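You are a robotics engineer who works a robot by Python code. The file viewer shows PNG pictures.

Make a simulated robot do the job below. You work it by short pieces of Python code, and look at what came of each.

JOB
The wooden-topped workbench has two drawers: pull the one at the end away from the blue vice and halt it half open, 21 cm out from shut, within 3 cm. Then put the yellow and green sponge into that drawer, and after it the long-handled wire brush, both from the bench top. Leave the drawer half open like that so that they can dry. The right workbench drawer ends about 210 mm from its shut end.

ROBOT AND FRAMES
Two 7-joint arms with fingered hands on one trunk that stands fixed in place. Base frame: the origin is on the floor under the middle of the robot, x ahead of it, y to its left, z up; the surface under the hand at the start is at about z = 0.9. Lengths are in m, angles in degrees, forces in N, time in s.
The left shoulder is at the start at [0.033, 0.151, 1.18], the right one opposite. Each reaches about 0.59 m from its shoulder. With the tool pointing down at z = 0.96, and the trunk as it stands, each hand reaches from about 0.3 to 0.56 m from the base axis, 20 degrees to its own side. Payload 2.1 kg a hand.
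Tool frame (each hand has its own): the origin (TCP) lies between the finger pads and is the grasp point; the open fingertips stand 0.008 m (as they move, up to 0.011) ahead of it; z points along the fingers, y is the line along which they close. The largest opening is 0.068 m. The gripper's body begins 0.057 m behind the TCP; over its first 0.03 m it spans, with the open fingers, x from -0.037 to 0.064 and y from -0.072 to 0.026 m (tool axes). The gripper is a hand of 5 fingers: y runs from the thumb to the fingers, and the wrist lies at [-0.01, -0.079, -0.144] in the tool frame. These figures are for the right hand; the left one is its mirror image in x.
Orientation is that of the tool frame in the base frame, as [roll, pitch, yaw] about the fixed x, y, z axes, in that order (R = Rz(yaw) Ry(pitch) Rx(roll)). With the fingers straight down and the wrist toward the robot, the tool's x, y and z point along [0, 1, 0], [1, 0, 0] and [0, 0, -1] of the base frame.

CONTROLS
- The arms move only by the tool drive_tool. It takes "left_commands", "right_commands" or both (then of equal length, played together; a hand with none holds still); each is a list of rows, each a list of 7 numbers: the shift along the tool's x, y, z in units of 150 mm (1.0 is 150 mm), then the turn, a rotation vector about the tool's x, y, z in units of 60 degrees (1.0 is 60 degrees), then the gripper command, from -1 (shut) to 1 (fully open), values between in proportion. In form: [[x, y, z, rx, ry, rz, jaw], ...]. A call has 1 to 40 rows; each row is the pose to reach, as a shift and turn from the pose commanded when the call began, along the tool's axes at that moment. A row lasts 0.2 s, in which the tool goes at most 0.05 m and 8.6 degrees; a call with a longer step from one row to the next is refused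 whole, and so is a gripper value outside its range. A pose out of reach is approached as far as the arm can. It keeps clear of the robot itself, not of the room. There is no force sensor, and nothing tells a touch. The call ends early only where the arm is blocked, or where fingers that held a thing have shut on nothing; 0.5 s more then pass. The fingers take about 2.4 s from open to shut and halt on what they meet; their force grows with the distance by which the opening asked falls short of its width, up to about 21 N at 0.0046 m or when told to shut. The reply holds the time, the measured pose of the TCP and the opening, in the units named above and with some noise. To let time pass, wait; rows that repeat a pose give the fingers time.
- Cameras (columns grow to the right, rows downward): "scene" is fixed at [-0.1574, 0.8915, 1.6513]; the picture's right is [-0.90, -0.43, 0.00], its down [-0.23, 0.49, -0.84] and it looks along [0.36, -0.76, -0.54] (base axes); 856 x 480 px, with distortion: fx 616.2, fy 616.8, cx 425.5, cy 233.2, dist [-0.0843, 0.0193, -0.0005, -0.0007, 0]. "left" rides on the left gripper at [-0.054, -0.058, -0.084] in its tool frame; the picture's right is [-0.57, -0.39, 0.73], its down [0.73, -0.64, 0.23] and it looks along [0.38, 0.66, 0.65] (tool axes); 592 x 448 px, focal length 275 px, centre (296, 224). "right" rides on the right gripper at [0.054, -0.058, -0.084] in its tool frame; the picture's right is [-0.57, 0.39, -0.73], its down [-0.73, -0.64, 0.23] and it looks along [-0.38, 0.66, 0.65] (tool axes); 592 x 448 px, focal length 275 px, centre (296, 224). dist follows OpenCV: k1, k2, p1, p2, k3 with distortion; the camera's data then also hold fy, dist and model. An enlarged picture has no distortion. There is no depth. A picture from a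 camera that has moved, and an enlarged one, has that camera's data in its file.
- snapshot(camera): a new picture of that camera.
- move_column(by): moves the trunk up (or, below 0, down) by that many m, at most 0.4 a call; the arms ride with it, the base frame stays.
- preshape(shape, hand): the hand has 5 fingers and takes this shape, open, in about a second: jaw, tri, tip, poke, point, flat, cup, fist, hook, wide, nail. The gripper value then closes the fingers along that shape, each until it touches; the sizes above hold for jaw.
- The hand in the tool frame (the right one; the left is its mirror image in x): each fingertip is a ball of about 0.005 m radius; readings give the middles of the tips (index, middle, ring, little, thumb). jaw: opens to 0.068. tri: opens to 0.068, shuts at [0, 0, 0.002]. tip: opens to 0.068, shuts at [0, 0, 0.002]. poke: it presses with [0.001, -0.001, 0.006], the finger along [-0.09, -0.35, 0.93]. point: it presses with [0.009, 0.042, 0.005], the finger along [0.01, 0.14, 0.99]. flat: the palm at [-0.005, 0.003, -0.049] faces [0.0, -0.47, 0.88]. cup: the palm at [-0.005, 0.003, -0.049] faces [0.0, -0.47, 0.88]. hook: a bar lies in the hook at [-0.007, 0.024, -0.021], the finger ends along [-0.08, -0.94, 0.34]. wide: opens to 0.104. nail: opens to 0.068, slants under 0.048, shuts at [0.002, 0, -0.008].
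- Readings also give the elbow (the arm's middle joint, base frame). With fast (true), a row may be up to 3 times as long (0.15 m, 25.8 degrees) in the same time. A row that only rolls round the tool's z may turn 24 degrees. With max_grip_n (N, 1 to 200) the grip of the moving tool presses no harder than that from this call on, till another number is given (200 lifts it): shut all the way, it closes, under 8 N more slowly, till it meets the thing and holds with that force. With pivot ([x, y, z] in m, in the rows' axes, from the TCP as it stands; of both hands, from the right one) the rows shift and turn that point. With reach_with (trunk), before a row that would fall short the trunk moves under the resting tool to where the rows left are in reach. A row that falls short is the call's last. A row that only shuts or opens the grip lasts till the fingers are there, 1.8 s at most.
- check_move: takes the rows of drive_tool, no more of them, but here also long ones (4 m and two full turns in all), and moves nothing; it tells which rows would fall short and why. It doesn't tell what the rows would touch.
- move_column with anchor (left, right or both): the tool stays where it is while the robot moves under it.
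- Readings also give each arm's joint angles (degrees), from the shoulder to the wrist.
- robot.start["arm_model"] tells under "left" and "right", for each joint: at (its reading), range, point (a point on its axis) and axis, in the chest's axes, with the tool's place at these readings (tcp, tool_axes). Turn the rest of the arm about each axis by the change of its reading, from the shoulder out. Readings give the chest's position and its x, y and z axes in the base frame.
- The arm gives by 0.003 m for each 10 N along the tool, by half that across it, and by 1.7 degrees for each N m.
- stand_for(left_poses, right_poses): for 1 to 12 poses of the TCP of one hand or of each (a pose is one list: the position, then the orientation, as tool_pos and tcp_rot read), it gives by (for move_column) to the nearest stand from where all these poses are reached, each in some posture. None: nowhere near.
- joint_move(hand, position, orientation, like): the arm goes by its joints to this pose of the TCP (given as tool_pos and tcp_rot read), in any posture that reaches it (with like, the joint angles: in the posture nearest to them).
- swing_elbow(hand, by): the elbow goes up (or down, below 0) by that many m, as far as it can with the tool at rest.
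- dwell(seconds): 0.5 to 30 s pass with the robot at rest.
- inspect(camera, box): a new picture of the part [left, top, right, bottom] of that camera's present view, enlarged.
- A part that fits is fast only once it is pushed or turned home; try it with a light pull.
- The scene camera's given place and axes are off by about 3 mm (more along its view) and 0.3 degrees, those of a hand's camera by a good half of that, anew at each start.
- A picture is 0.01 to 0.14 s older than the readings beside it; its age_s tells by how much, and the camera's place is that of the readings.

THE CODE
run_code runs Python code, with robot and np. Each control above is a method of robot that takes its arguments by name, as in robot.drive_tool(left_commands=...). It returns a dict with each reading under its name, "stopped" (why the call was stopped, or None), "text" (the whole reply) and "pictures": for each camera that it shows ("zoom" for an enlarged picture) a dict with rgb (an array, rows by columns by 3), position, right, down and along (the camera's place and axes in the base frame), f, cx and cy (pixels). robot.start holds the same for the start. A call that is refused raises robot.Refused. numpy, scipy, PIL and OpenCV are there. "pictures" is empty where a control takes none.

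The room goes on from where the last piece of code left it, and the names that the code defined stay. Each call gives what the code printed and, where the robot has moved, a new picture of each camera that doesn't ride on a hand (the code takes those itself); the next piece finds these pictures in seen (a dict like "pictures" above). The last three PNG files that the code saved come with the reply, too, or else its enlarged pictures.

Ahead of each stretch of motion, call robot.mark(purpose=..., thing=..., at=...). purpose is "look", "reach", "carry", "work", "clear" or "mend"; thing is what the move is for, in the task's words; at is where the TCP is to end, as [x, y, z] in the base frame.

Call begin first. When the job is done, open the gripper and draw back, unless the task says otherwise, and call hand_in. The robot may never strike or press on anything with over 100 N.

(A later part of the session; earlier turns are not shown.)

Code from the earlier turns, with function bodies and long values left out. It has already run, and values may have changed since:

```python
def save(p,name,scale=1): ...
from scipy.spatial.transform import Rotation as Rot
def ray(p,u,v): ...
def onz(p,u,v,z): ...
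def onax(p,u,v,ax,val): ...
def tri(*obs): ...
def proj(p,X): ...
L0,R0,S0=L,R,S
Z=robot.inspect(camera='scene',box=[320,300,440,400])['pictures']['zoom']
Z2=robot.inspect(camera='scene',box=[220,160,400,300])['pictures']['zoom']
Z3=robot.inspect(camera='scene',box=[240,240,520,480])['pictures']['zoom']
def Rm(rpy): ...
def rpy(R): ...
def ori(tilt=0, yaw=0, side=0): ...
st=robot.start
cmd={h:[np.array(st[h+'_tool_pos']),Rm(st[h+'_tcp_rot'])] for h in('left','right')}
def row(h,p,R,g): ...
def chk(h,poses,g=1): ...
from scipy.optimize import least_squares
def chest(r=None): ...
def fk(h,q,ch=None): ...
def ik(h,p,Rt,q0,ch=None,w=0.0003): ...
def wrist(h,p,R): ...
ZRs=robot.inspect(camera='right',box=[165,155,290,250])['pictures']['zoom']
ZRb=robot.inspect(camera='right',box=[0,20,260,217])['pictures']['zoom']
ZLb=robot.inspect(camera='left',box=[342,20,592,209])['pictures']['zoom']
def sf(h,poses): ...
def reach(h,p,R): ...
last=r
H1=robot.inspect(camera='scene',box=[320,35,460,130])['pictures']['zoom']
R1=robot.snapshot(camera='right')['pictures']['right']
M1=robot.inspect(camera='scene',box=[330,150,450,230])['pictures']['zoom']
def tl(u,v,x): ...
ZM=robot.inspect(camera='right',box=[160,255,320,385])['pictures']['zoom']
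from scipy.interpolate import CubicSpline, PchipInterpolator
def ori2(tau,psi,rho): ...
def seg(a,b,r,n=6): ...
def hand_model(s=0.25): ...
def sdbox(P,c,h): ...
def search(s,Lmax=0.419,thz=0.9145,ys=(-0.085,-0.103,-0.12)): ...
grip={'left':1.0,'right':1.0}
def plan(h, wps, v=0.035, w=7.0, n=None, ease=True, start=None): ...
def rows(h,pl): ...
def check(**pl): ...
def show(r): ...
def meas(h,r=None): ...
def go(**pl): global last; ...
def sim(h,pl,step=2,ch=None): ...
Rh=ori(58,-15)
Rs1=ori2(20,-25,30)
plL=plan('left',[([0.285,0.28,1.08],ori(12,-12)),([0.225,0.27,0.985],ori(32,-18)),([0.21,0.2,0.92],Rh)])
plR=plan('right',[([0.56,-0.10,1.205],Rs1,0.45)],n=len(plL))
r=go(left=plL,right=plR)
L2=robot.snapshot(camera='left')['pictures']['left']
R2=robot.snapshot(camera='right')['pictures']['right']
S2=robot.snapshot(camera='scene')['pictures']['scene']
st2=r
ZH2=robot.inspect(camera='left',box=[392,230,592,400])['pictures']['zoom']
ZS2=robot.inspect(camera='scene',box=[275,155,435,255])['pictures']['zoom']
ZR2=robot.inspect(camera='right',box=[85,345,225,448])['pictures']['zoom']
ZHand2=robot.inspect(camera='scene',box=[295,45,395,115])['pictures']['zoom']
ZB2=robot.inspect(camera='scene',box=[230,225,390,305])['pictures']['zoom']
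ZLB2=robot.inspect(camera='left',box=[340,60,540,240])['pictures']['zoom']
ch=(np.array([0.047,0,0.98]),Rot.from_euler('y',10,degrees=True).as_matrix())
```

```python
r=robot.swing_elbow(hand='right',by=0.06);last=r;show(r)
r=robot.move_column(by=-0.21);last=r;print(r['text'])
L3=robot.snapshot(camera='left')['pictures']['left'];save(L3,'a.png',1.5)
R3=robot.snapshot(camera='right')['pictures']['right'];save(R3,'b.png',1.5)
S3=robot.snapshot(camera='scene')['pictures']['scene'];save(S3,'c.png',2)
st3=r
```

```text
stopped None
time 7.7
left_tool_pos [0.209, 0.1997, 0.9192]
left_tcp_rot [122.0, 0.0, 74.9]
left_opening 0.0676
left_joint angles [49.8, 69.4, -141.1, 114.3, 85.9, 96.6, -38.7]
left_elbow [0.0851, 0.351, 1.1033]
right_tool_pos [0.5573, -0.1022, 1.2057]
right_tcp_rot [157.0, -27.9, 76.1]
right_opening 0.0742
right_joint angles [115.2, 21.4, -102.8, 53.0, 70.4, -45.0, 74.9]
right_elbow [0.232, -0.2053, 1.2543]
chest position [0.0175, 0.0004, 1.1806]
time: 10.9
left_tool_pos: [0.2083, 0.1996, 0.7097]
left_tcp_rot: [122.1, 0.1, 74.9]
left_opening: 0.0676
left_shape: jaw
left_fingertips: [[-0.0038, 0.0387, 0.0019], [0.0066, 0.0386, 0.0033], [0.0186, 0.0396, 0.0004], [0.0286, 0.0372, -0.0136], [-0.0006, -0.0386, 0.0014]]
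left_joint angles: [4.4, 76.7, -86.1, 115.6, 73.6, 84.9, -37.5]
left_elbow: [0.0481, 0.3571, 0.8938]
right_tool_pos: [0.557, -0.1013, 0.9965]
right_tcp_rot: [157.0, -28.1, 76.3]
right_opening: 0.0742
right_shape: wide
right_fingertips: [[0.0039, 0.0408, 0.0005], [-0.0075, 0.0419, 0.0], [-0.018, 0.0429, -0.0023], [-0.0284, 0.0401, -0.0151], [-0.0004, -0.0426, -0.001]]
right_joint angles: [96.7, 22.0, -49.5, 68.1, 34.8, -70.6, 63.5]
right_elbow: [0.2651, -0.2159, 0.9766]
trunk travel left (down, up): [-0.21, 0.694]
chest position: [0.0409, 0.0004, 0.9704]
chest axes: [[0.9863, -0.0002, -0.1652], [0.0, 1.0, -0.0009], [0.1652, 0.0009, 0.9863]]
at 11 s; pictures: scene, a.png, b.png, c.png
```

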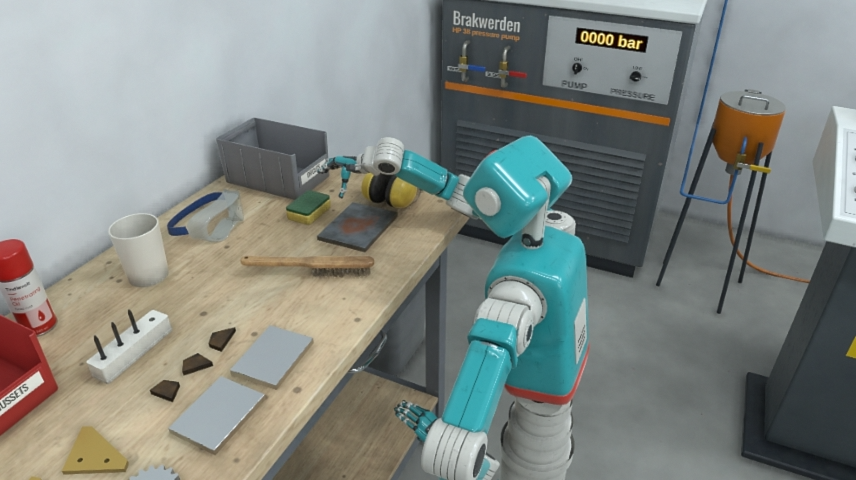

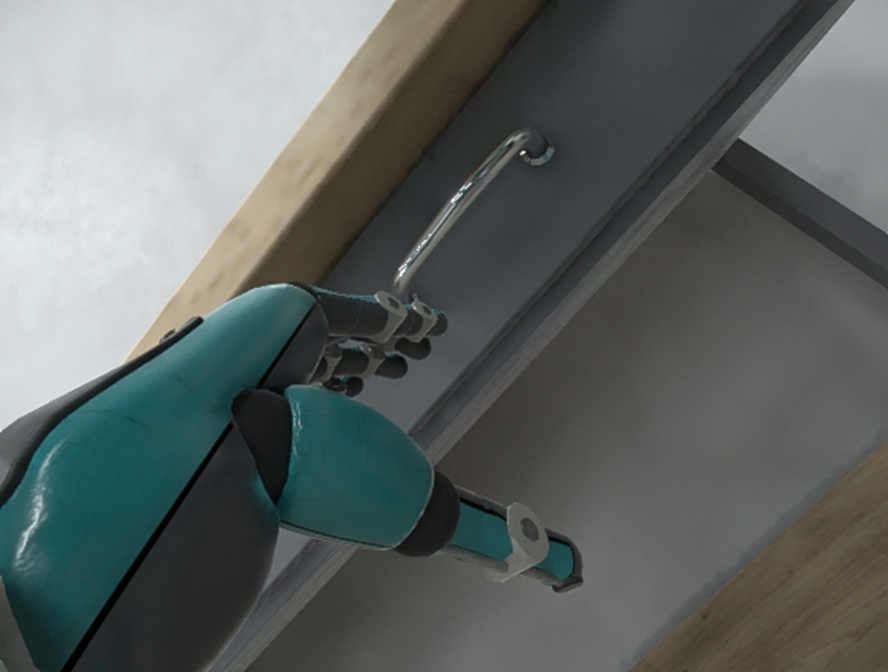

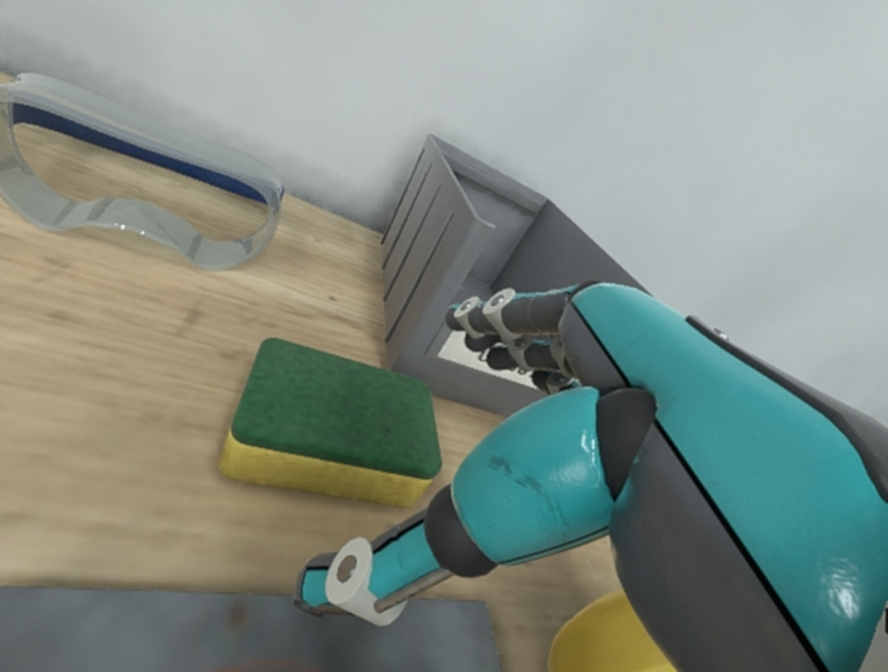

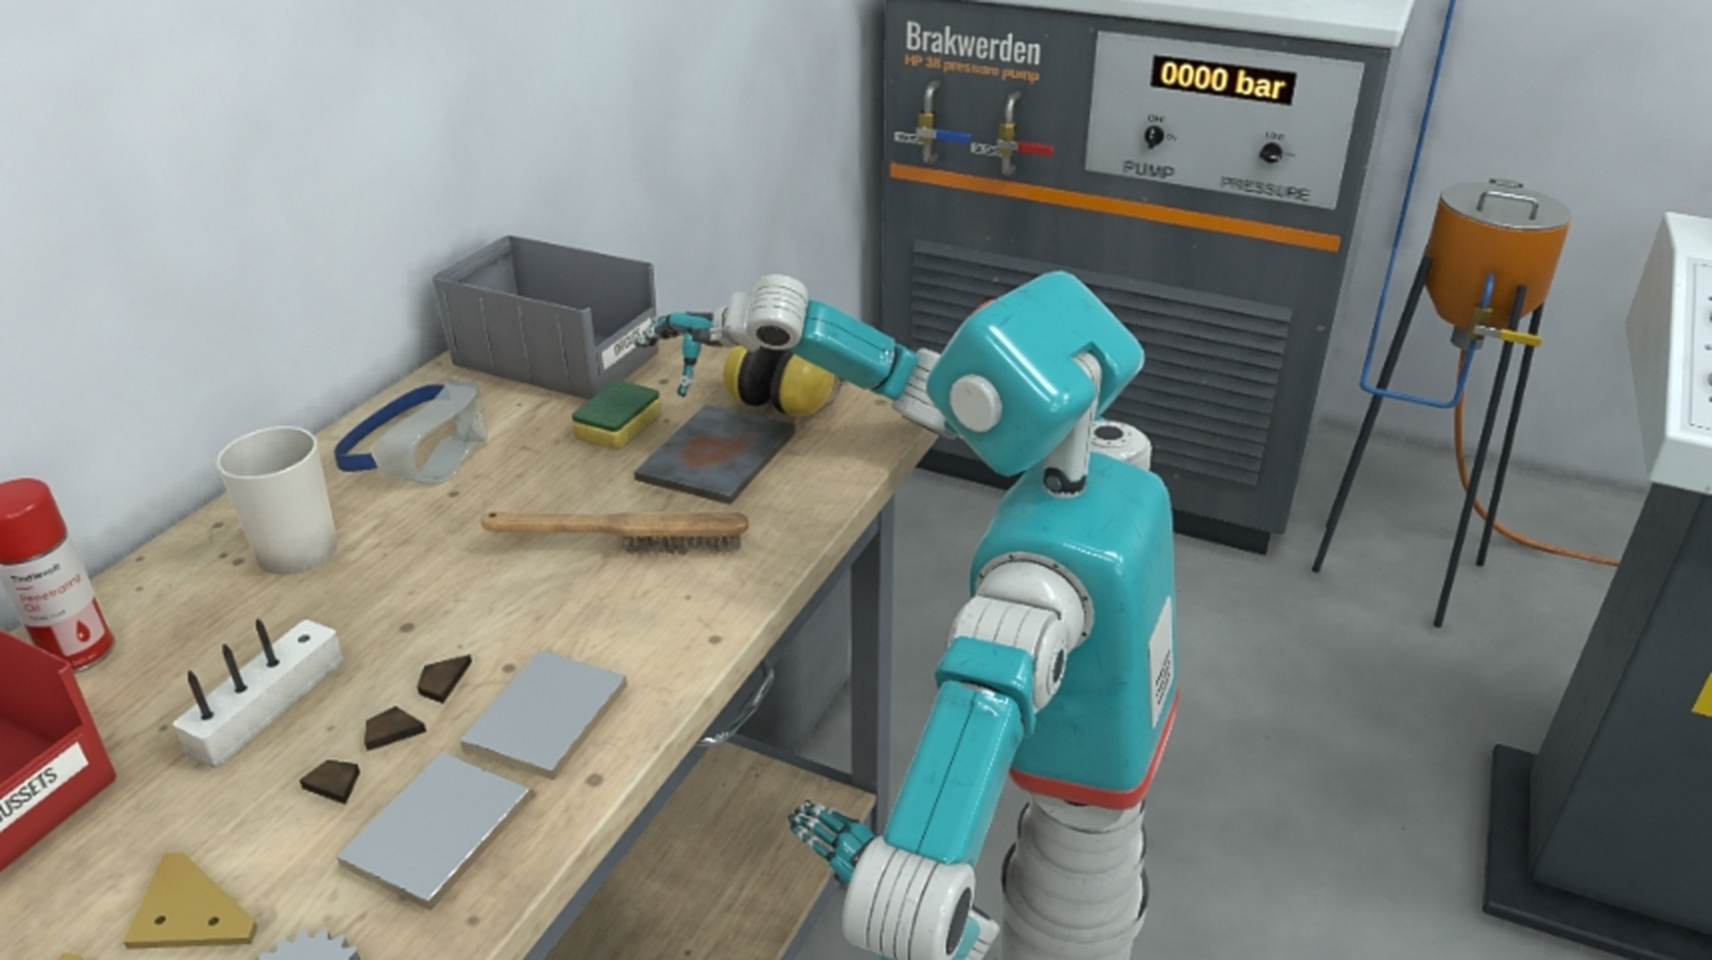

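```python
ZR3=robot.inspect(camera='right',box=[135,205,315,345])['pictures']['zoom'];save(ZR3,'a.png',1.5)
ZH3=robot.inspect(camera='left',box=[220,65,420,215])['pictures']['zoom'];save(ZH3,'b.png',1.5)
ZS3=robot.inspect(camera='scene',box=[275,140,405,230])['pictures']['zoom'];save(ZS3,'c.png',1.5)
for h in('left','right'): cmd[h][0]=cmd[h][0]+np.array([0,0,-0.21])
pR,RR=meas('right')
for t in last['right_fingertips']: print(proj(ZS3,pR+RR@np.array(t))*1.5,proj(R3,pR+RR@np.array(t))*1.5)
print(chk('right',[cmd['right']]))
print([ (cmd['right'][0]+cmd['right'][1]@np.array(t)).round(4) for t in last['right_fingertips']])
```

```text
[454.2132 273.8555] [458.264  313.7686]
[481.3819 274.1529] [478.3839 336.0131]
[509.4159 269.5228] [499.9369 354.2584]
[562.9221 245.3229] [543.5124 373.9672]
[626.4386 465.9434] [328.5713 571.5089]
every row is in reach
right fingertips at the last pose, as now bent (base frame): [[0.594, -0.114, 1.012], [0.592, -0.124, 1.008], [0.589, -0.135, 1.004], [0.579, -0.147, 1.009], [0.521, -0.085, 0.982]]
[array([ 0.5958, -0.1127,  1.0104]), array([ 0.5941, -0.1231,  1.0058]), array([ 0.5916, -0.1332,  1.0031]), array([ 0.5809, -0.1452,  1.0077]), array([ 0.5232, -0.0838,  0.9811])]
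at 11 s; pictures: scene, a.png, b.png, c.png
```

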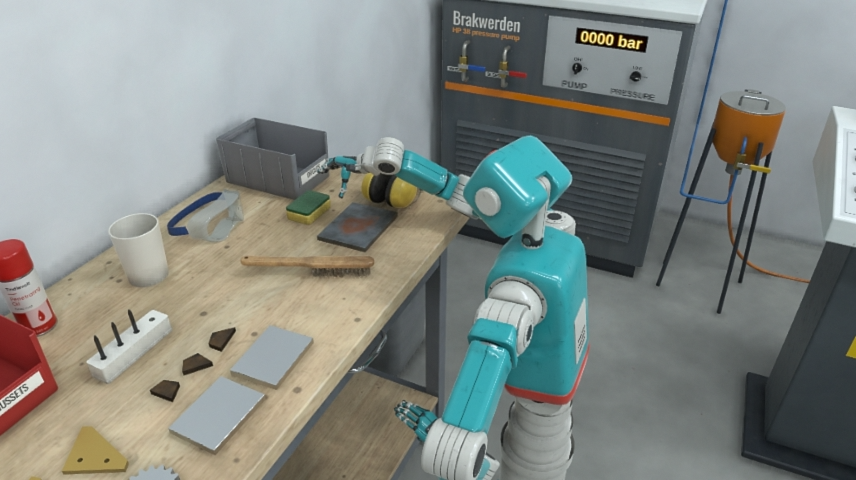

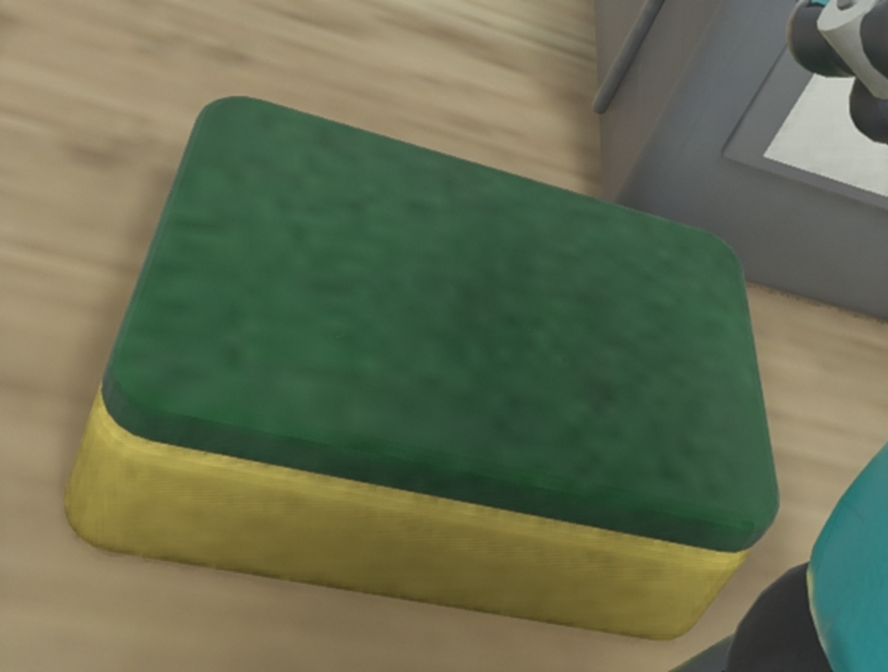

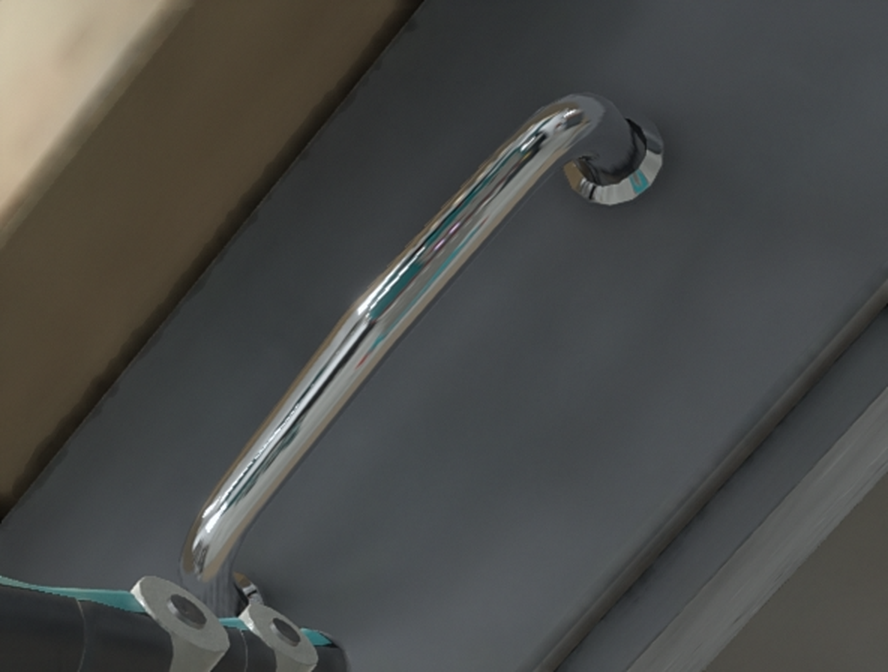

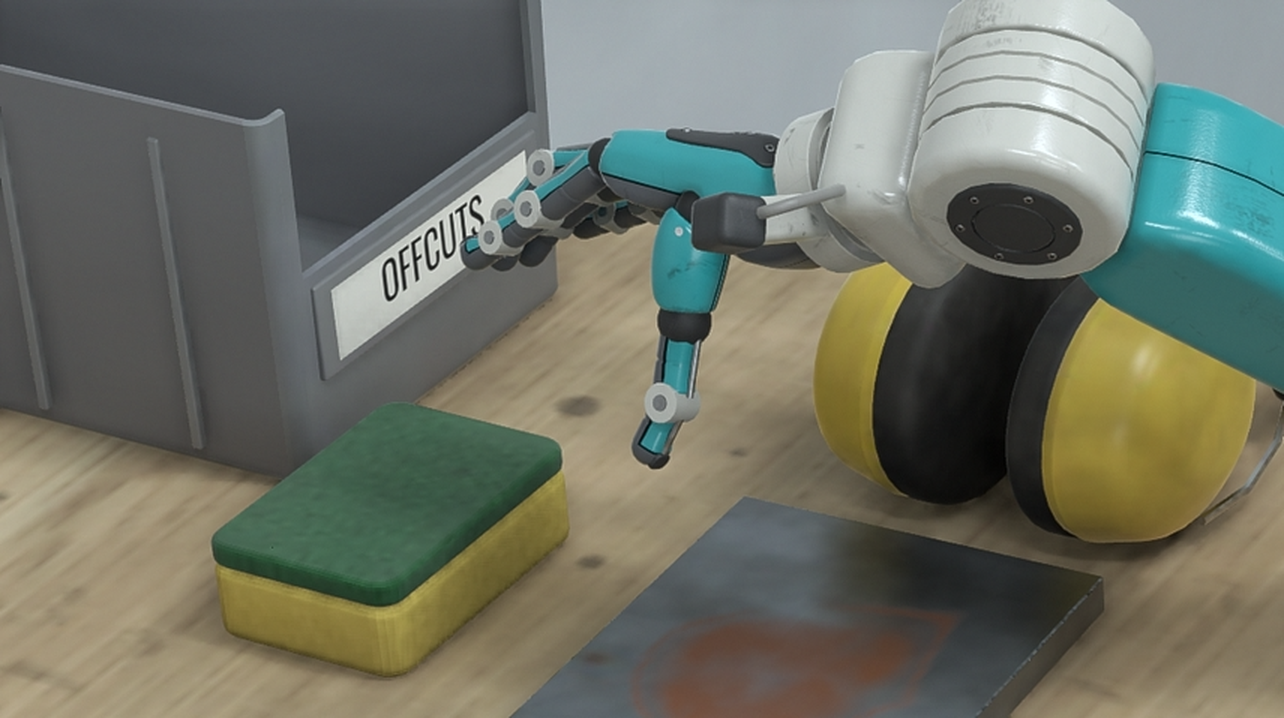

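```python
k=1.5
pose_R0=meas('right',st);pose_L0=meas('left',st)
pose_R1=[np.array([0.4077,-0.0801,1.1973]),Rm([-179.8,0,90])]
def tag(ps,cam,pose,idx):
    for p in ps: p['cam']=cam;p['pose']=pose;p['idx']=idx
tag([S0,Z,Z2,Z3,H1,M1,S2,ZS2,ZHand2,ZB2,S3,ZS3],'scene',None,None)
tag([R0,ZRs,ZRb,R1,ZM],'right',pose_R0,0);tag([L0,ZLb],'left',pose_L0,1)
tag([R2,ZR2],'right',meas('right',st2),2);tag([L2,ZH2,ZLB2],'left',meas('left',st2),3)
tag([R3,ZR3],'right',meas('right',st3),4);tag([L3,ZH3],'left',meas('left',st3),5)
CAL={c:np.zeros(6) for c in('scene','left','right')}
def fix(p,cal=None):
    c=(cal or CAL)[p['cam']];B=np.eye(3) if p['pose'] is None else p['pose'][1]
    dR=Rot.from_rotvec(B@c[:3]).as_matrix();q=dict(p)
    for a in('right','down','along'): q[a]=dR@np.array(p[a])
    q['position']=np.array(p['position'])+B@c[3:];return q
def W(pose,t): return pose[0]+pose[1]@np.array(t)
p3=meas('right',st3);ft=st3['right_fingertips']
known=[(H1,380,529,W(pose_R1,[0.0041,0.0555,-0.007])),(H1,765,582,W(pose_R1,[0.0002,-0.0566,-0.0102])),(ZS3,476,253,W(p3,ft[0])),(ZS3,649,448,W(p3,ft[4])),(ZR3,820,38,W(p3,ft[0]))]
shared=[[(ZRb,576,212),(ZLb,74,195),(Z2,143*k,297*k)],
[(ZRb,290,88),(ZLb,73,331),(Z2,211*k,333*k)],
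[(ZRb,497,576),(ZLb,509,27),(ZS2,371,581)],
[(ZM,376,62),(ZS2,627,339),(R3,487,601)],
[(ZM,119,426),(ZS2,949,411)],
[(R0,94,382),(ZS2,717,667)],
[(ZRs,383,585),(ZS2,488,398)],
[(ZRs,705,655),(ZS2,476,258)],
[(ZRs,657,36),(R2,263,462),(R3,332,298)],
[(L0,768,380),(Z,321*k,94*k)],[(L0,577,532),(Z,32*k,431*k)],[(L0,632,418),(Z,110*k,181*k)],
[(R0,300,641),(ZS2,1255,331)],
[(ZH2,662,397),(ZH3,380,328),(Z,410*k,254*k)],
[(ZH2,783,97),(ZH3,613,158)],
[(R0,450,275),(R2,349,469),(R3,492,227),(ZS3,281,111),(L2,677,137)]]
X0=np.array([tri(*[(p,u/k,v/k) for p,u,v in o])[0] for o in shared])
flat=[0,6,7,8,9,10,12]
def resid(x):
    cal={'scene':x[:6],'left':x[6:12],'right':x[12:18]};X=x[19:].reshape(-1,3);r=[]
    def e(p,u,v,P,s):
        o,d=ray(fix(p,cal),u/k,v/k);w=P-o;return (w-d*(w@d))/s
    for p,u,v,P in known: r+=list(e(p,u,v,P,0.001))
    for o,P in zip(shared,X):
        for p,u,v in o: r+=list(e(p,u,v,P,0.001))
    r+=list((X[flat,2]-x[18])/0.0003)
    r+=list(x[:3]/0.005)+list(x[3:6]/0.004)+list(x[6:9]/0.003)+list(x[9:12]/0.002)+list(x[12:15]/0.003)+list(x[15:18]/0.002)
    return np.array(r)
s=least_squares(resid,np.r_[np.zeros(18),0.907,X0.ravel()],loss='soft_l1',diff_step=None)
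CAL={'scene':s.x[:6],'left':s.x[6:12],'right':s.x[12:18]};print(CAL,s.x[18],np.abs(s.fun).max(),np.sqrt((s.fun**2).mean()));print(s.x[19:].reshape(-1,3))
def edge_y(obs,y):
    # line roughly along y: x,z at given y from image lines
    A=[];b=[]
    for p,a,c in obs:
        q=fix(p);o,d1=ray(q,a[0]/k,a[1]/k);_,d2=ray(q,c[0]/k,c[1]/k);n=np.cross(d1,d2);n/=np.linalg.norm(n)
        A.append([n[0],n[2]]);b.append(n@o-n[1]*y)
    x=np.linalg.lstsq(np.array(A),np.array(b),rcond=None)[0];return x,np.array(A)@x-b
for y in(-0.07,-0.135):
  print('far top',edge_y([(ZR2,(320,152),(755,197)),(ZR3,(255,98),(705,230)),(ZRs,(440,108),(648,368)),(ZS3,(218,530),(375,408))],y))
  print('near green bottom',edge_y([(ZR2,(170,600),(690,608)),(ZR3,(150,440),(720,550)),(ZRs,(250,272),(495,543)),(ZS3,(410,595),(555,476))],y))
  print('near bottom',edge_y([(ZR2,(170,658),(660,657)),(ZR3,(120,553),(660,639)),(ZRs,(195,302),(440,569)),(ZS3,(418,665),(562,542))],y))
```

```text
{'scene': array([ 0.0055, -0.0021,  0.0002,  0.0032,  0.0014, -0.0009]), 'left': array([-0.0028, -0.0007, -0.0018, -0.0004,  0.0012,  0.0001]), 'right': array([-0.0054, -0.0023, -0.0009, -0.0004,  0.0014,  0.0003])} 0.8996480575335696 28.463178281030594 2.2908410686309897
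[[ 0.7114  0.0899  0.8996]
 [ 0.6031  0.1459  0.9401]
 [ 0.5457 -0.017   0.9105]
 [ 0.5507 -0.1771  0.91  ]
 [ 0.4313 -0.179   0.9114]
 [ 0.4258 -0.0205  0.9114]
 [ 0.5827 -0.1396  0.8996]
 [ 0.6382 -0.2182  0.8996]
 [ 0.7686 -0.0972  0.8997]
 [ 0.3312  0.1731  0.8996]
 [ 0.3318  0.363   0.8997]
 [ 0.369   0.2585  0.9107]
 [ 0.3702 -0.2848  0.8997]
 [ 0.313   0.1451  0.7973]
 [ 0.3539  0.0816  0.799 ]
 [ 0.6829 -0.1478  1.0216]]
far top (array([0.6601, 0.9305]), array([-0.0001,  0.0001,  0.0004, -0.0004]))
near green bottom (array([0.5958, 0.9239]), array([-0.0001,  0.0003,  0.0001, -0.0002]))
near bottom (array([0.5959, 0.9004]), array([-0.0002,  0.0002,  0.0002, -0.0002]))
far top (array([0.6591, 0.9311]), array([ 0.,  0., -0., -0.]))
near green bottom (array([0.5953, 0.9243]), array([-0.0002,  0.0002,  0.0005, -0.0004]))
near bottom (array([0.5956, 0.9008]), array([-0.0001,  0.0001,  0.0002, -0.0002]))
at 11 s; pictures: none, as the robot has not moved
```

```python
shared[-1]=shared[-1][:-1]
s=least_squares(resid,s.x,loss='soft_l1')
CAL={'scene':s.x[:6],'left':s.x[6:12],'right':s.x[12:18]};print(CAL,s.x[18],np.abs(s.fun).max(),np.sqrt((s.fun**2).mean()))
BA=s
print('far top',edge_y([(ZR2,(320,152),(755,197)),(ZR3,(255,98),(705,230)),(ZRs,(440,108),(648,368)),(ZS3,(218,530),(375,408))],-0.12))
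print('near bottom',edge_y([(ZR2,(170,658),(660,657)),(ZR3,(120,553),(660,639)),(ZRs,(195,302),(440,569)),(ZS3,(418,665),(562,542))],-0.1))
print('ends',[onz(fix(ZR3),u/k,v/k,0.9305) for u,v in[(193,128),(106,365),(744,280),(779,490)]])
def short(h,p,R):
    t=chk(h,[(p,R)]).split('\n')[0];return t
Rr=ori2(18,-30,42)
for x in(0.60,0.61,0.615,0.62,0.625,0.63,0.64):
    w=wrist('right',[x,-0.1,0.918],Rr);print(x,w,np.linalg.norm(w-np.array([0.0557,-0.1516,0.968])).round(4),chk('right',[([x,-0.1,0.918],Rr)])[:400])
```

```text
{'scene': array([ 0.0046, -0.0017,  0.    ,  0.0033,  0.0019, -0.0015]), 'left': array([-0.0006, -0.0006, -0.0012, -0.0002,  0.0012, -0.0004]), 'right': array([-0.0045, -0.0033, -0.0013,  0.0004,  0.001 , -0.0003])} 0.9000448413968674 1.4864012189598896 0.3236671212885466
far top (array([0.6583, 0.9317]), array([ 0.    ,  0.0001,  0.    , -0.0002]))
near bottom (array([0.5949, 0.9013]), array([-0.0002,  0.0003,  0.0002, -0.0003]))
ends [array([ 0.6487, -0.0588,  0.9305]), array([ 0.6004, -0.0584,  0.9305]), array([ 0.6492, -0.1538,  0.9305]), array([ 0.6033, -0.1536,  0.9305])]
0.6 [ 0.4562 -0.1368  0.989 ] 0.4013 every row is in reach
right fingertips at the last pose, as now bent (base frame): [[0.633, -0.118, 0.934], [0.631, -0.127, 0.928], [0.629, -0.136, 0.923], [0.618, -0.149, 0.925], [0.562, -0.082, 0.907]]
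0.61 [ 0.4662 -0.1368  0.989 ] 0.4113 every row is in reach
right fingertips at the last pose, as now bent (base frame): [[0.643, -0.118, 0.934], [0.641, -0.127, 0.928], [0.639, -0.136, 0.923], [0.628, -0.149, 0.925], [0.572, -0.082, 0.907]]
0.615 [ 0.4712 -0.1368  0.989 ] 0.4163 every row is in reach
right fingertips at the last pose, as now bent (base frame): [[0.648, -0.118, 0.934], [0.646, -0.127, 0.928], [0.644, -0.136, 0.923], [0.633, -0.149, 0.925], [0.577, -0.082, 0.907]]
0.62 [ 0.4762 -0.1368  0.989 ] 0.4213 every row is in reach
right fingertips at the last pose, as now bent (base frame): [[0.653, -0.118, 0.934], [0.651, -0.127, 0.928], [0.649, -0.136, 0.923], [0.638, -0.149, 0.925], [0.582, -0.082, 0.907]]
0.625 [ 0.4812 -0.1368  0.989 ] 0.4263 every row is in reach
right fingertips at the last pose, as now bent (base frame): [[0.658, -0.118, 0.934], [0.656, -0.127, 0.928], [0.654, -0.136, 0.923], [0.643, -0.149, 0.925], [0.587, -0.082, 0.907]]
0.63 [ 0.4862 -0.1368  0.989 ] 0.4313 every row is in reach
right fingertips at the last pose, as now bent (base frame): [[0.663, -0.118, 0.934], [0.661, -0.127, 0.928], [0.659, -0.136, 0.923], [0.648, -0.149, 0.925], [0.592, -0.082, 0.907]]
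0.64 [ 0.4962 -0.1368  0.989 ] 0.4412 right hand would fall short: row 1 (row 1: the arm is stretched; short by 0.02 m and 2.0 degrees; no clear posture reaches the last pose from here; with reach_with the robot looks for a place from which the rows are in reach)
right fingertips at the last pose, as now bent (base frame): [[0.673, -0.118, 0.934], [0.671, -0.127, 0.928], [0.669, -0.136, 0.923], [0.658, -0.149, 0.925], [0.602, -0.082,
at 11 s; pictures: scene
```

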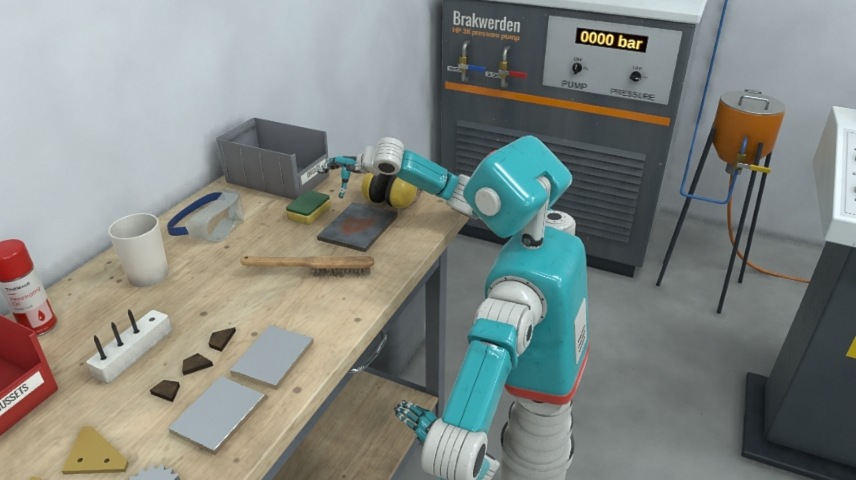

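```python
def push(xc,ang,Lp,c,mu):
    com=np.array([0.6267,-0.1062]);th=0.;s_=xc-com[0];hy=0.0475
    v=np.array([-np.sin(np.radians(ang)),np.cos(np.radians(ang))]);dt=0.0005
    for i in range(int(Lp/dt)):
        Rz=np.array([[np.cos(th),-np.sin(th)],[np.sin(th),np.cos(th)]]);vb=Rz.T@v
        r=np.array([s_,-hy]);rp=np.array([-r[1],r[0]]);M=np.eye(2)+np.outer(rp,rp)/c**2
        F=np.linalg.solve(M,vb)
        if abs(F[0])>mu*F[1]:
            F=np.array([np.sign(F[0])*mu,1.]);F*=vb[1]/(M@F)[1];s_+=(vb-M@F)[0]*dt
        if abs(s_)>0.03 or vb[1]<0: break
        com=com+Rz@F*dt;th+=rp@F/c**2*dt
    Rz=np.array([[np.cos(th),-np.sin(th)],[np.sin(th),np.cos(th)]])
    return 'com %s th %4.0f s %.3f fing %s thumb %s cornerx %.3f'%(com.round(3),np.degrees(th),s_,(com+Rz@[0.04,-0.02]).round(3),(com+Rz@[-0.04,-0.013]).round(3),(com+Rz@[-0.03,-0.045])[0])
for ang in(20,30,40):
  for Lp in(0.04,0.06):
    for c in(0.031,0.052):
      for mu in(0.6,1.1): print(ang,Lp,c,mu,push(0.634,ang,Lp,c,mu))
f=fix
print('muffs',tri((f(ZM),316/k,235/k),(f(ZS2),772/k,265/k)),tri((f(ZM),240/k,328/k),(f(ZS2),875/k,290/k)))
for z in(0.942,): print([onz(f(ZM),u/k,v/k,z) for u,v in[(320,215),(400,132),(225,338),(180,415)]])
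print([onax(f(ZS2),u/k,v/k,0,x) for u,v,x in[(965,126,0.455),(845,97,0.5)]])
# wrist and forearm sizes
q=last['right_joint angles'];a,b,pts=fk('right',q);print(a,pts[3:],wrist('right',*meas('right')))
print('cap',[onax(f(ZS3),1013/k,222/k,1,y) for y in(-0.09,-0.1,-0.11)],proj(f(ZS3),wrist('right',*meas('right')))*k, 'mm/px',1.32/ZS3['f']/k*1000)
```

```text
20 0.04 0.031 0.6 com [ 0.62  -0.068] th   -9 s 0.007 fing [ 0.657 -0.094] thumb [ 0.579 -0.075] cornerx 0.584
20 0.04 0.031 1.1 com [ 0.62  -0.068] th   -9 s 0.007 fing [ 0.657 -0.094] thumb [ 0.579 -0.075] cornerx 0.584
20 0.04 0.052 0.6 com [ 0.617 -0.068] th   -5 s 0.007 fing [ 0.655 -0.092] thumb [ 0.576 -0.077] cornerx 0.583
20 0.04 0.052 1.1 com [ 0.617 -0.068] th   -5 s 0.007 fing [ 0.655 -0.092] thumb [ 0.576 -0.077] cornerx 0.583
20 0.06 0.031 0.6 com [ 0.619 -0.05 ] th  -15 s 0.007 fing [ 0.652 -0.08 ] thumb [ 0.577 -0.051] cornerx 0.578
20 0.06 0.031 1.1 com [ 0.619 -0.05 ] th  -15 s 0.007 fing [ 0.652 -0.08 ] thumb [ 0.577 -0.051] cornerx 0.578
20 0.06 0.052 0.6 com [ 0.613 -0.049] th   -9 s 0.007 fing [ 0.65  -0.075] thumb [ 0.572 -0.056] cornerx 0.577
20 0.06 0.052 1.1 com [ 0.613 -0.049] th   -9 s 0.007 fing [ 0.65  -0.075] thumb [ 0.572 -0.056] cornerx 0.577
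30 0.04 0.031 0.6 com [ 0.62  -0.071] th  -16 s 0.007 fing [ 0.653 -0.102] thumb [ 0.578 -0.073] cornerx 0.579
30 0.04 0.031 1.1 com [ 0.62  -0.071] th  -16 s 0.007 fing [ 0.653 -0.102] thumb [ 0.578 -0.073] cornerx 0.579
30 0.04 0.052 0.6 com [ 0.615 -0.071] th  -10 s 0.007 fing [ 0.651 -0.097] thumb [ 0.573 -0.077] cornerx 0.578
30 0.04 0.052 1.1 com [ 0.615 -0.071] th  -10 s 0.007 fing [ 0.651 -0.097] thumb [ 0.573 -0.077] cornerx 0.578
30 0.06 0.031 0.6 com [ 0.619 -0.056] th  -27 s 0.007 fing [ 0.646 -0.092] thumb [ 0.578 -0.049] cornerx 0.572
30 0.06 0.031 1.1 com [ 0.619 -0.056] th  -27 s 0.007 fing [ 0.646 -0.092] thumb [ 0.578 -0.049] cornerx 0.572
30 0.06 0.052 0.6 com [ 0.61  -0.054] th  -16 s 0.007 fing [ 0.643 -0.084] thumb [ 0.568 -0.056] cornerx 0.569
30 0.06 0.052 1.1 com [ 0.61  -0.054] th  -16 s 0.007 fing [ 0.643 -0.084] thumb [ 0.568 -0.056] cornerx 0.569
40 0.04 0.031 0.6 com [ 0.619 -0.076] th  -22 s 0.007 fing [ 0.649 -0.11 ] thumb [ 0.577 -0.073] cornerx 0.575
40 0.04 0.031 1.1 com [ 0.619 -0.076] th  -22 s 0.007 fing [ 0.649 -0.11 ] thumb [ 0.577 -0.073] cornerx 0.575
40 0.04 0.052 0.6 com [ 0.613 -0.075] th  -13 s 0.006 fing [ 0.648 -0.104] thumb [ 0.571 -0.079] cornerx 0.574
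40 0.04 0.052 1.1 com [ 0.612 -0.075] th  -13 s 0.007 fing [ 0.646 -0.104] thumb [ 0.57  -0.079] cornerx 0.573
40 0.06 0.031 0.6 com [ 0.619 -0.066] th  -34 s 0.004 fing [ 0.641 -0.105] thumb [ 0.578 -0.055] cornerx 0.569
40 0.06 0.031 1.1 com [ 0.618 -0.065] th  -37 s 0.007 fing [ 0.638 -0.105] thumb [ 0.578 -0.052] cornerx 0.567
40 0.06 0.052 0.6 com [ 0.609 -0.062] th  -19 s 0.001 fing [ 0.641 -0.094] thumb [ 0.567 -0.062] cornerx 0.567
40 0.06 0.052 1.1 com [ 0.606 -0.061] th  -22 s 0.007 fing [ 0.636 -0.094] thumb [ 0.564 -0.058] cornerx 0.562
muffs (array([ 0.4842, -0.1706,  0.9566]), [0.0043, 0.0043]) (array([ 0.4519, -0.1704,  0.956 ]), [0.0004, 0.0004])
[array([ 0.4906, -0.1764,  0.942 ]), array([ 0.5229, -0.1816,  0.942 ]), array([ 0.4527, -0.1748,  0.942 ]), array([ 0.4335, -0.1769,  0.942 ])]
[array([ 0.455 , -0.2406,  0.9806]), array([ 0.5   , -0.2412,  0.9812])]
[ 0.5523 -0.1033  0.9995] [[ 0.2659 -0.2155  0.975 ]
 [ 0.3258 -0.1978  1.0051]
 [ 0.4131 -0.1273  1.0839]
 [ 0.4625 -0.1262  1.0598]] [ 0.4183 -0.1259  1.0815]
cap [array([ 0.405 , -0.09  ,  1.0738]), array([ 0.4107, -0.1   ,  1.0679]), array([ 0.4164, -0.11  ,  1.0621])] [1032.5827  129.7158] mm/px 0.2695913240610257
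at 11 s; pictures: none, as the robot has not moved
```

```python
r=robot.swing_elbow(hand='right',by=0.07);last=r;show(r)
itip=np.array([0.004,0.0485,-0.004])
def byidx(P,R,t=None): return np.array(P)-R@(itip if t is None else np.array(t))
Rp=ori2(2,-48,44)
pA=byidx([0.632,-0.166,0.955],Rp);print(pA,wrist('right',pA,Rp))
pl=plan('right',[(pA,Rp,0.7)],v=0.025,w=6)
print(check(right=pl));sim('right',pl)
r=go(right=pl);show(r);print(r['right_fingertips'])
def snap(h):
    p=robot.snapshot(camera=h)['pictures'][h];tag([p],h,None if h=='scene' else meas(h),None);return fix(p)
def zoom(h,box):
    p=robot.inspect(camera=h,box=box)['pictures']['zoom'];tag([p],h,None if h=='scene' else meas(h),None);return fix(p)
def tips(h): return np.array([W(meas(h),t) for t in last[h+'_fingertips']])
print(tips('right'))
R4=snap('right');save(R4,'a.png',1.5);ZS4=zoom('scene',[270,140,480,270]);save(ZS4,'b.png',1.5)
```

```text
stopped None
time 12.2
left_tool_pos [0.2084, 0.1996, 0.7093]
left_tcp_rot [122.1, 0.1, 74.9]
left_opening 0.0676
left_joint angles [3.9, 76.5, -85.4, 115.3, 73.6, 84.7, -37.4]
left_elbow [0.0513, 0.3551, 0.894]
right_tool_pos [0.5572, -0.1017, 0.9967]
right_tcp_rot [156.9, -27.9, 76.2]
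right_opening 0.0742
right_joint angles [120.8, 28.7, -96.9, 68.1, 61.2, -51.9, 82.3]
right_elbow [0.2454, -0.2316, 1.0434]
chest position [0.0407, 0.0004, 0.9709]
[ 0.5996 -0.1302  0.9477] [ 0.4649 -0.1408  1.0415]
every row is in reach
right fingertips at the last pose, as now bent (base frame): [[0.627, -0.16, 0.953], [0.622, -0.166, 0.946], [0.616, -0.174, 0.94], [0.602, -0.183, 0.942], [0.568, -0.1, 0.948]]
0 [ 0.5639 -0.103   0.9904] [119.  26. -97.  62.  62. -51.  82.] 0.0 0.0 elbow [ 0.252 -0.224  1.035]
2 [ 0.5766 -0.1127  0.9751] [116.  23. -96.  55.  63. -51.  88.] 0.0 0.0 elbow [ 0.258 -0.215  1.026]
4 [ 0.5894 -0.1224  0.9599] [113.  20. -95.  46.  64. -50.  92.] 0.0 0.0 elbow [ 0.264 -0.202  1.017]
6 [ 0.5996 -0.1302  0.9477] [110.  15. -93.  35.  67. -49.  92.] 0.0 0.0 elbow [ 0.269 -0.184  1.009]
right err [-0.0016 -0.002   0.0014] 0.2
stopped None
time 14.1
left_tool_pos [0.2073, 0.1989, 0.7098]
left_tcp_rot [122.1, 0.1, 75.0]
left_opening 0.0676
left_joint angles [3.9, 76.5, -85.5, 115.3, 73.6, 84.8, -37.4]
left_elbow [0.0513, 0.3551, 0.894]
right_tool_pos [0.598, -0.1322, 0.9491]
right_tcp_rot [177.3, -43.9, 43.7]
right_opening 0.0831
right_joint angles [110.9, 19.0, -92.1, 41.8, 64.2, -51.2, 95.1]
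right_elbow [0.2661, -0.1986, 1.0072]
chest position [0.0411, 0.0005, 0.9708]
[[0.0039, 0.0484, -0.0013], [-0.0065, 0.0498, -0.0025], [-0.0184, 0.049, -0.0057], [-0.0278, 0.0457, -0.0197], [0.0001, -0.0492, -0.0039]]
[[ 0.6316 -0.1669  0.9544]
 [ 0.6265 -0.1736  0.9481]
 [ 0.618  -0.1804  0.9421]
 [ 0.6035 -0.1888  0.9456]
 [ 0.5632 -0.0972  0.9503]]
at 14 s; pictures: scene, a.png, b.png
```

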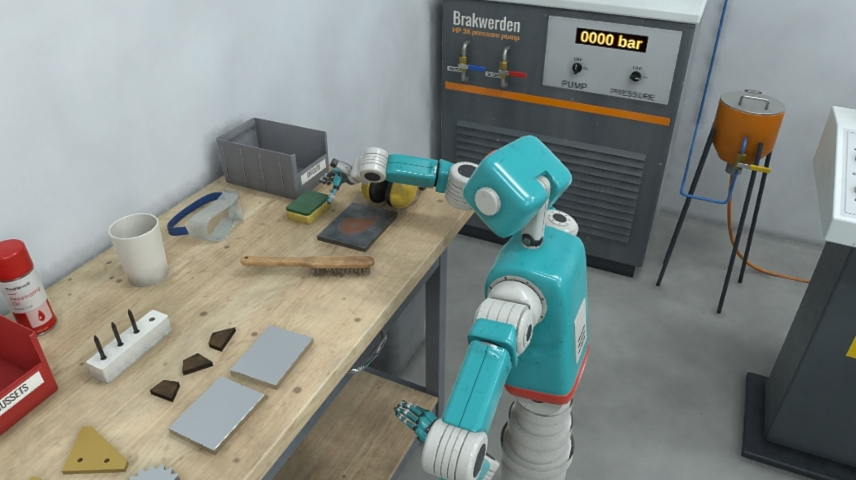

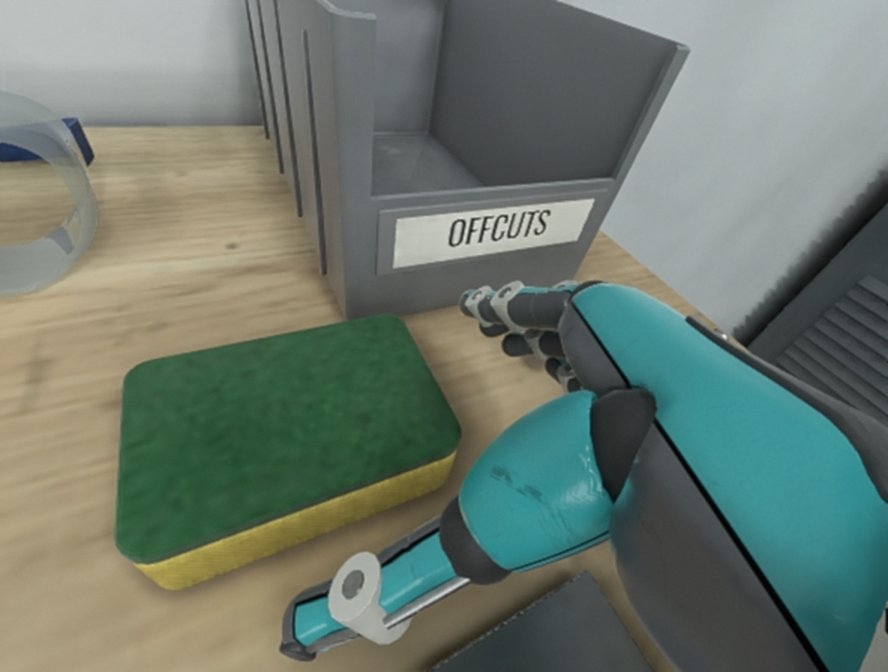

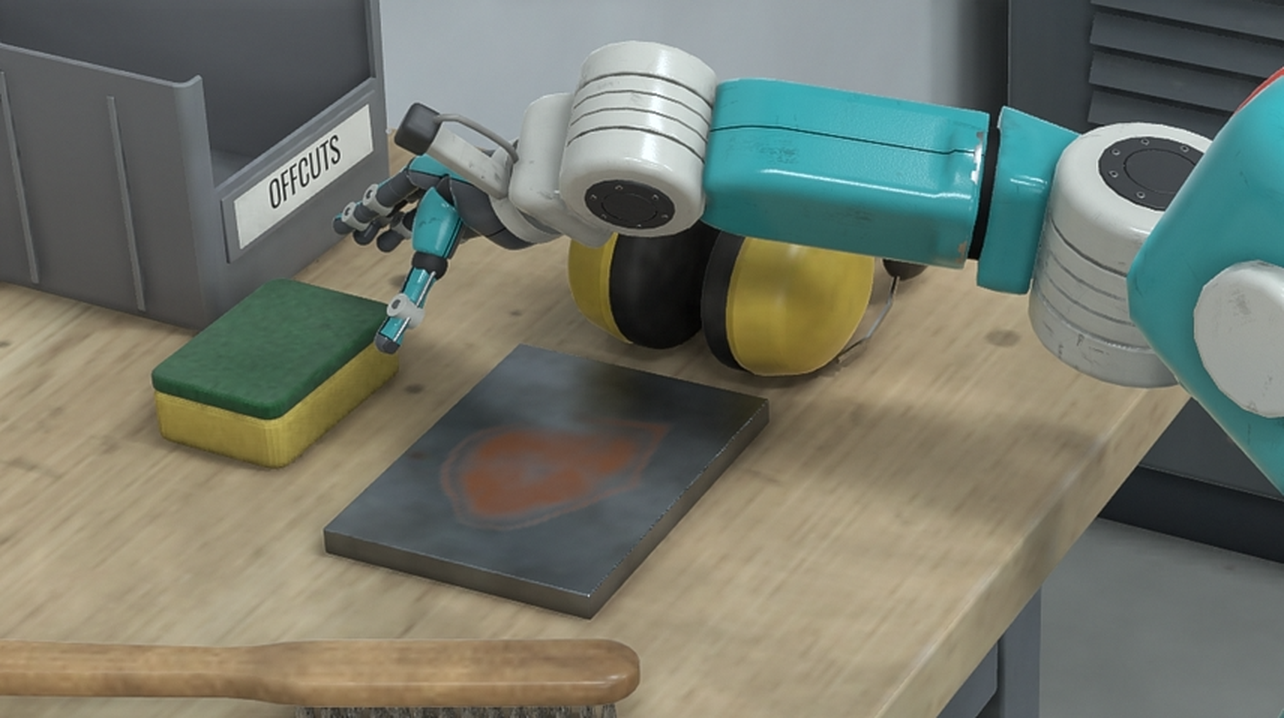

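```python
print([onz(R4,u/k,v/k,0.931) for u,v in[(123,385),(116,530),(405,322),(459,425),(150,360),(375,315)]])
print('muff outline',[onz(f(ZM),u/k,v/k,0.95) for u,v in[(345,178),(400,132),(440,125),(500,140),(560,178),(610,240)]])
print('tri',[tri((f(ZM),u/k,v/k),(f(ZS2),689/k,235/k)) for u,v in[(400,132),(440,125),(500,140)]])
itip=np.array(last['right_fingertips'][0])
for P,Rr in[([0.636,-0.162,0.923],ori2(2,-52,43)),([0.636,-0.162,0.923],ori2(2,-48,44))]:
    p=byidx(P,Rr);w=wrist('right',p,Rr);print(p,w,np.linalg.norm(w-np.array([0.0557,-0.1516,0.968])))
    for t in[(-0.038,0.02,-0.055),(-0.038,0.0,-0.07),(-0.036,-0.02,-0.085),(-0.02,0.01,-0.078),(-0.037,-0.042,-0.095),(-0.028,-0.026,-0.107),(-0.04,-0.055,-0.11)]: print('  ',p+Rr@np.array(t))
    print([p+Rr@np.array(t) for t in last['right_fingertips']])
```

```text
[array([ 0.651 , -0.0584,  0.931 ]), array([ 0.6039, -0.0582,  0.931 ]), array([ 0.6521, -0.1539,  0.931 ]), array([ 0.6008, -0.1527,  0.931 ]), array([ 0.6595, -0.0656,  0.931 ]), array([ 0.6594, -0.1436,  0.931 ])]
muff outline [array([ 0.4988, -0.1725,  0.95  ]), array([ 0.5188, -0.1779,  0.95  ]), array([ 0.5287, -0.1866,  0.95  ]), array([ 0.5389, -0.2052,  0.95  ]), array([ 0.5446, -0.2292,  0.95  ]), array([ 0.5424, -0.2556,  0.95  ])]
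tri [(array([ 0.5179, -0.1734,  0.958 ]), [0.0031, 0.0031]), (array([ 0.5295, -0.1869,  0.9493]), [0.0004, 0.0004]), (array([ 0.5492, -0.2159,  0.9306]), [0.0008, 0.0008])]
[ 0.6047 -0.1252  0.9177] [ 0.4709 -0.1252  1.0134] 0.4184770515690466
   [ 0.5653 -0.1808  0.9327]
   [ 0.5447 -0.171   0.943 ]
   [ 0.5252 -0.1603  0.9546]
   [ 0.5565 -0.1736  0.9614]
   [ 0.5056 -0.1474  0.9605]
   [ 0.5138 -0.1606  0.9759]
   [ 0.4876 -0.1446  0.9689]
[array([ 0.636, -0.162,  0.923]), array([ 0.6304, -0.1685,  0.9168]), array([ 0.6214, -0.1747,  0.911 ]), array([ 0.6064, -0.1821,  0.9147]), array([ 0.5724, -0.088 ,  0.9189])]
[ 0.6023 -0.1274  0.9177] [ 0.4675 -0.138   1.0115] 0.4143498633512185
   [ 0.5667 -0.1858  0.9315]
   [ 0.5453 -0.1776  0.9416]
   [ 0.525  -0.1685  0.9531]
   [ 0.557  -0.1796  0.9602]
   [ 0.5044 -0.1571  0.9588]
   [ 0.5134 -0.1698  0.9742]
   [ 0.4862 -0.1556  0.9671]
[array([ 0.636, -0.162,  0.923]), array([ 0.6309, -0.1688,  0.9167]), array([ 0.6225, -0.1755,  0.9107]), array([ 0.608 , -0.184 ,  0.9141]), array([ 0.5674, -0.0926,  0.9188])]
at 14 s; pictures: none, as the robot has not moved
```

```python
cmd['right']=meas('right')
a=ori2(2,-51,43);b=ori2(-1,-50,40)
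wp=[(byidx([0.635,-0.164,0.925],a),a,0.7),(byidx([0.634,-0.158,0.9225],ori2(1,-51,43)),ori2(1,-51,43)),(byidx([0.614,-0.135,0.922],ori2(-0.5,-50,41)),ori2(-0.5,-50,41)),(byidx([0.593,-0.11,0.922],b),b)]
pl=plan('right',wp,v=0.009,w=4)
print(len(pl),check(right=pl))
robot.mark(purpose='work',thing='yellow and green sponge: sweep it into reach',at=[float(x) for x in wp[-1][0]])
r=go(right=pl);show(r);print(tips('right'))
R5=snap('right');save(R5,'a.png',1.5);ZS5=zoom('scene',[255,150,405,255]);save(ZS5,'b.png',1.5)
```

```text
14 every row is in reach
right fingertips at the last pose, as now bent (base frame): [[0.592, -0.11, 0.923], [0.586, -0.116, 0.916], [0.578, -0.123, 0.911], [0.563, -0.131, 0.915], [0.526, -0.038, 0.923]]
right err [-0.0012  0.0002  0.0004] 0.41
stopped None
time 17.2
left_tool_pos [0.2074, 0.1989, 0.7098]
left_tcp_rot [122.1, 0.1, 75.0]
left_opening 0.0676
left_joint angles [3.2, 76.5, -84.7, 115.3, 73.5, 84.6, -37.4]
left_elbow [0.0495, 0.357, 0.8946]
right_tool_pos [0.559, -0.0741, 0.9197]
right_tcp_rot [-179.1, -39.8, 39.6]
right_opening 0.0831
right_joint angles [112.5, 19.6, -98.3, 63.7, 58.2, -62.8, 117.8]
right_elbow [0.2646, -0.1995, 1.0131]
chest position [0.041, 0.0006, 0.9706]
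[[ 0.591  -0.1097  0.9237]
 [ 0.5861 -0.1164  0.9169]
 [ 0.577  -0.1229  0.9117]
 [ 0.5625 -0.1309  0.9165]
 [ 0.5254 -0.0381  0.9234]]
at 17 s; pictures: scene, a.png, b.png
```

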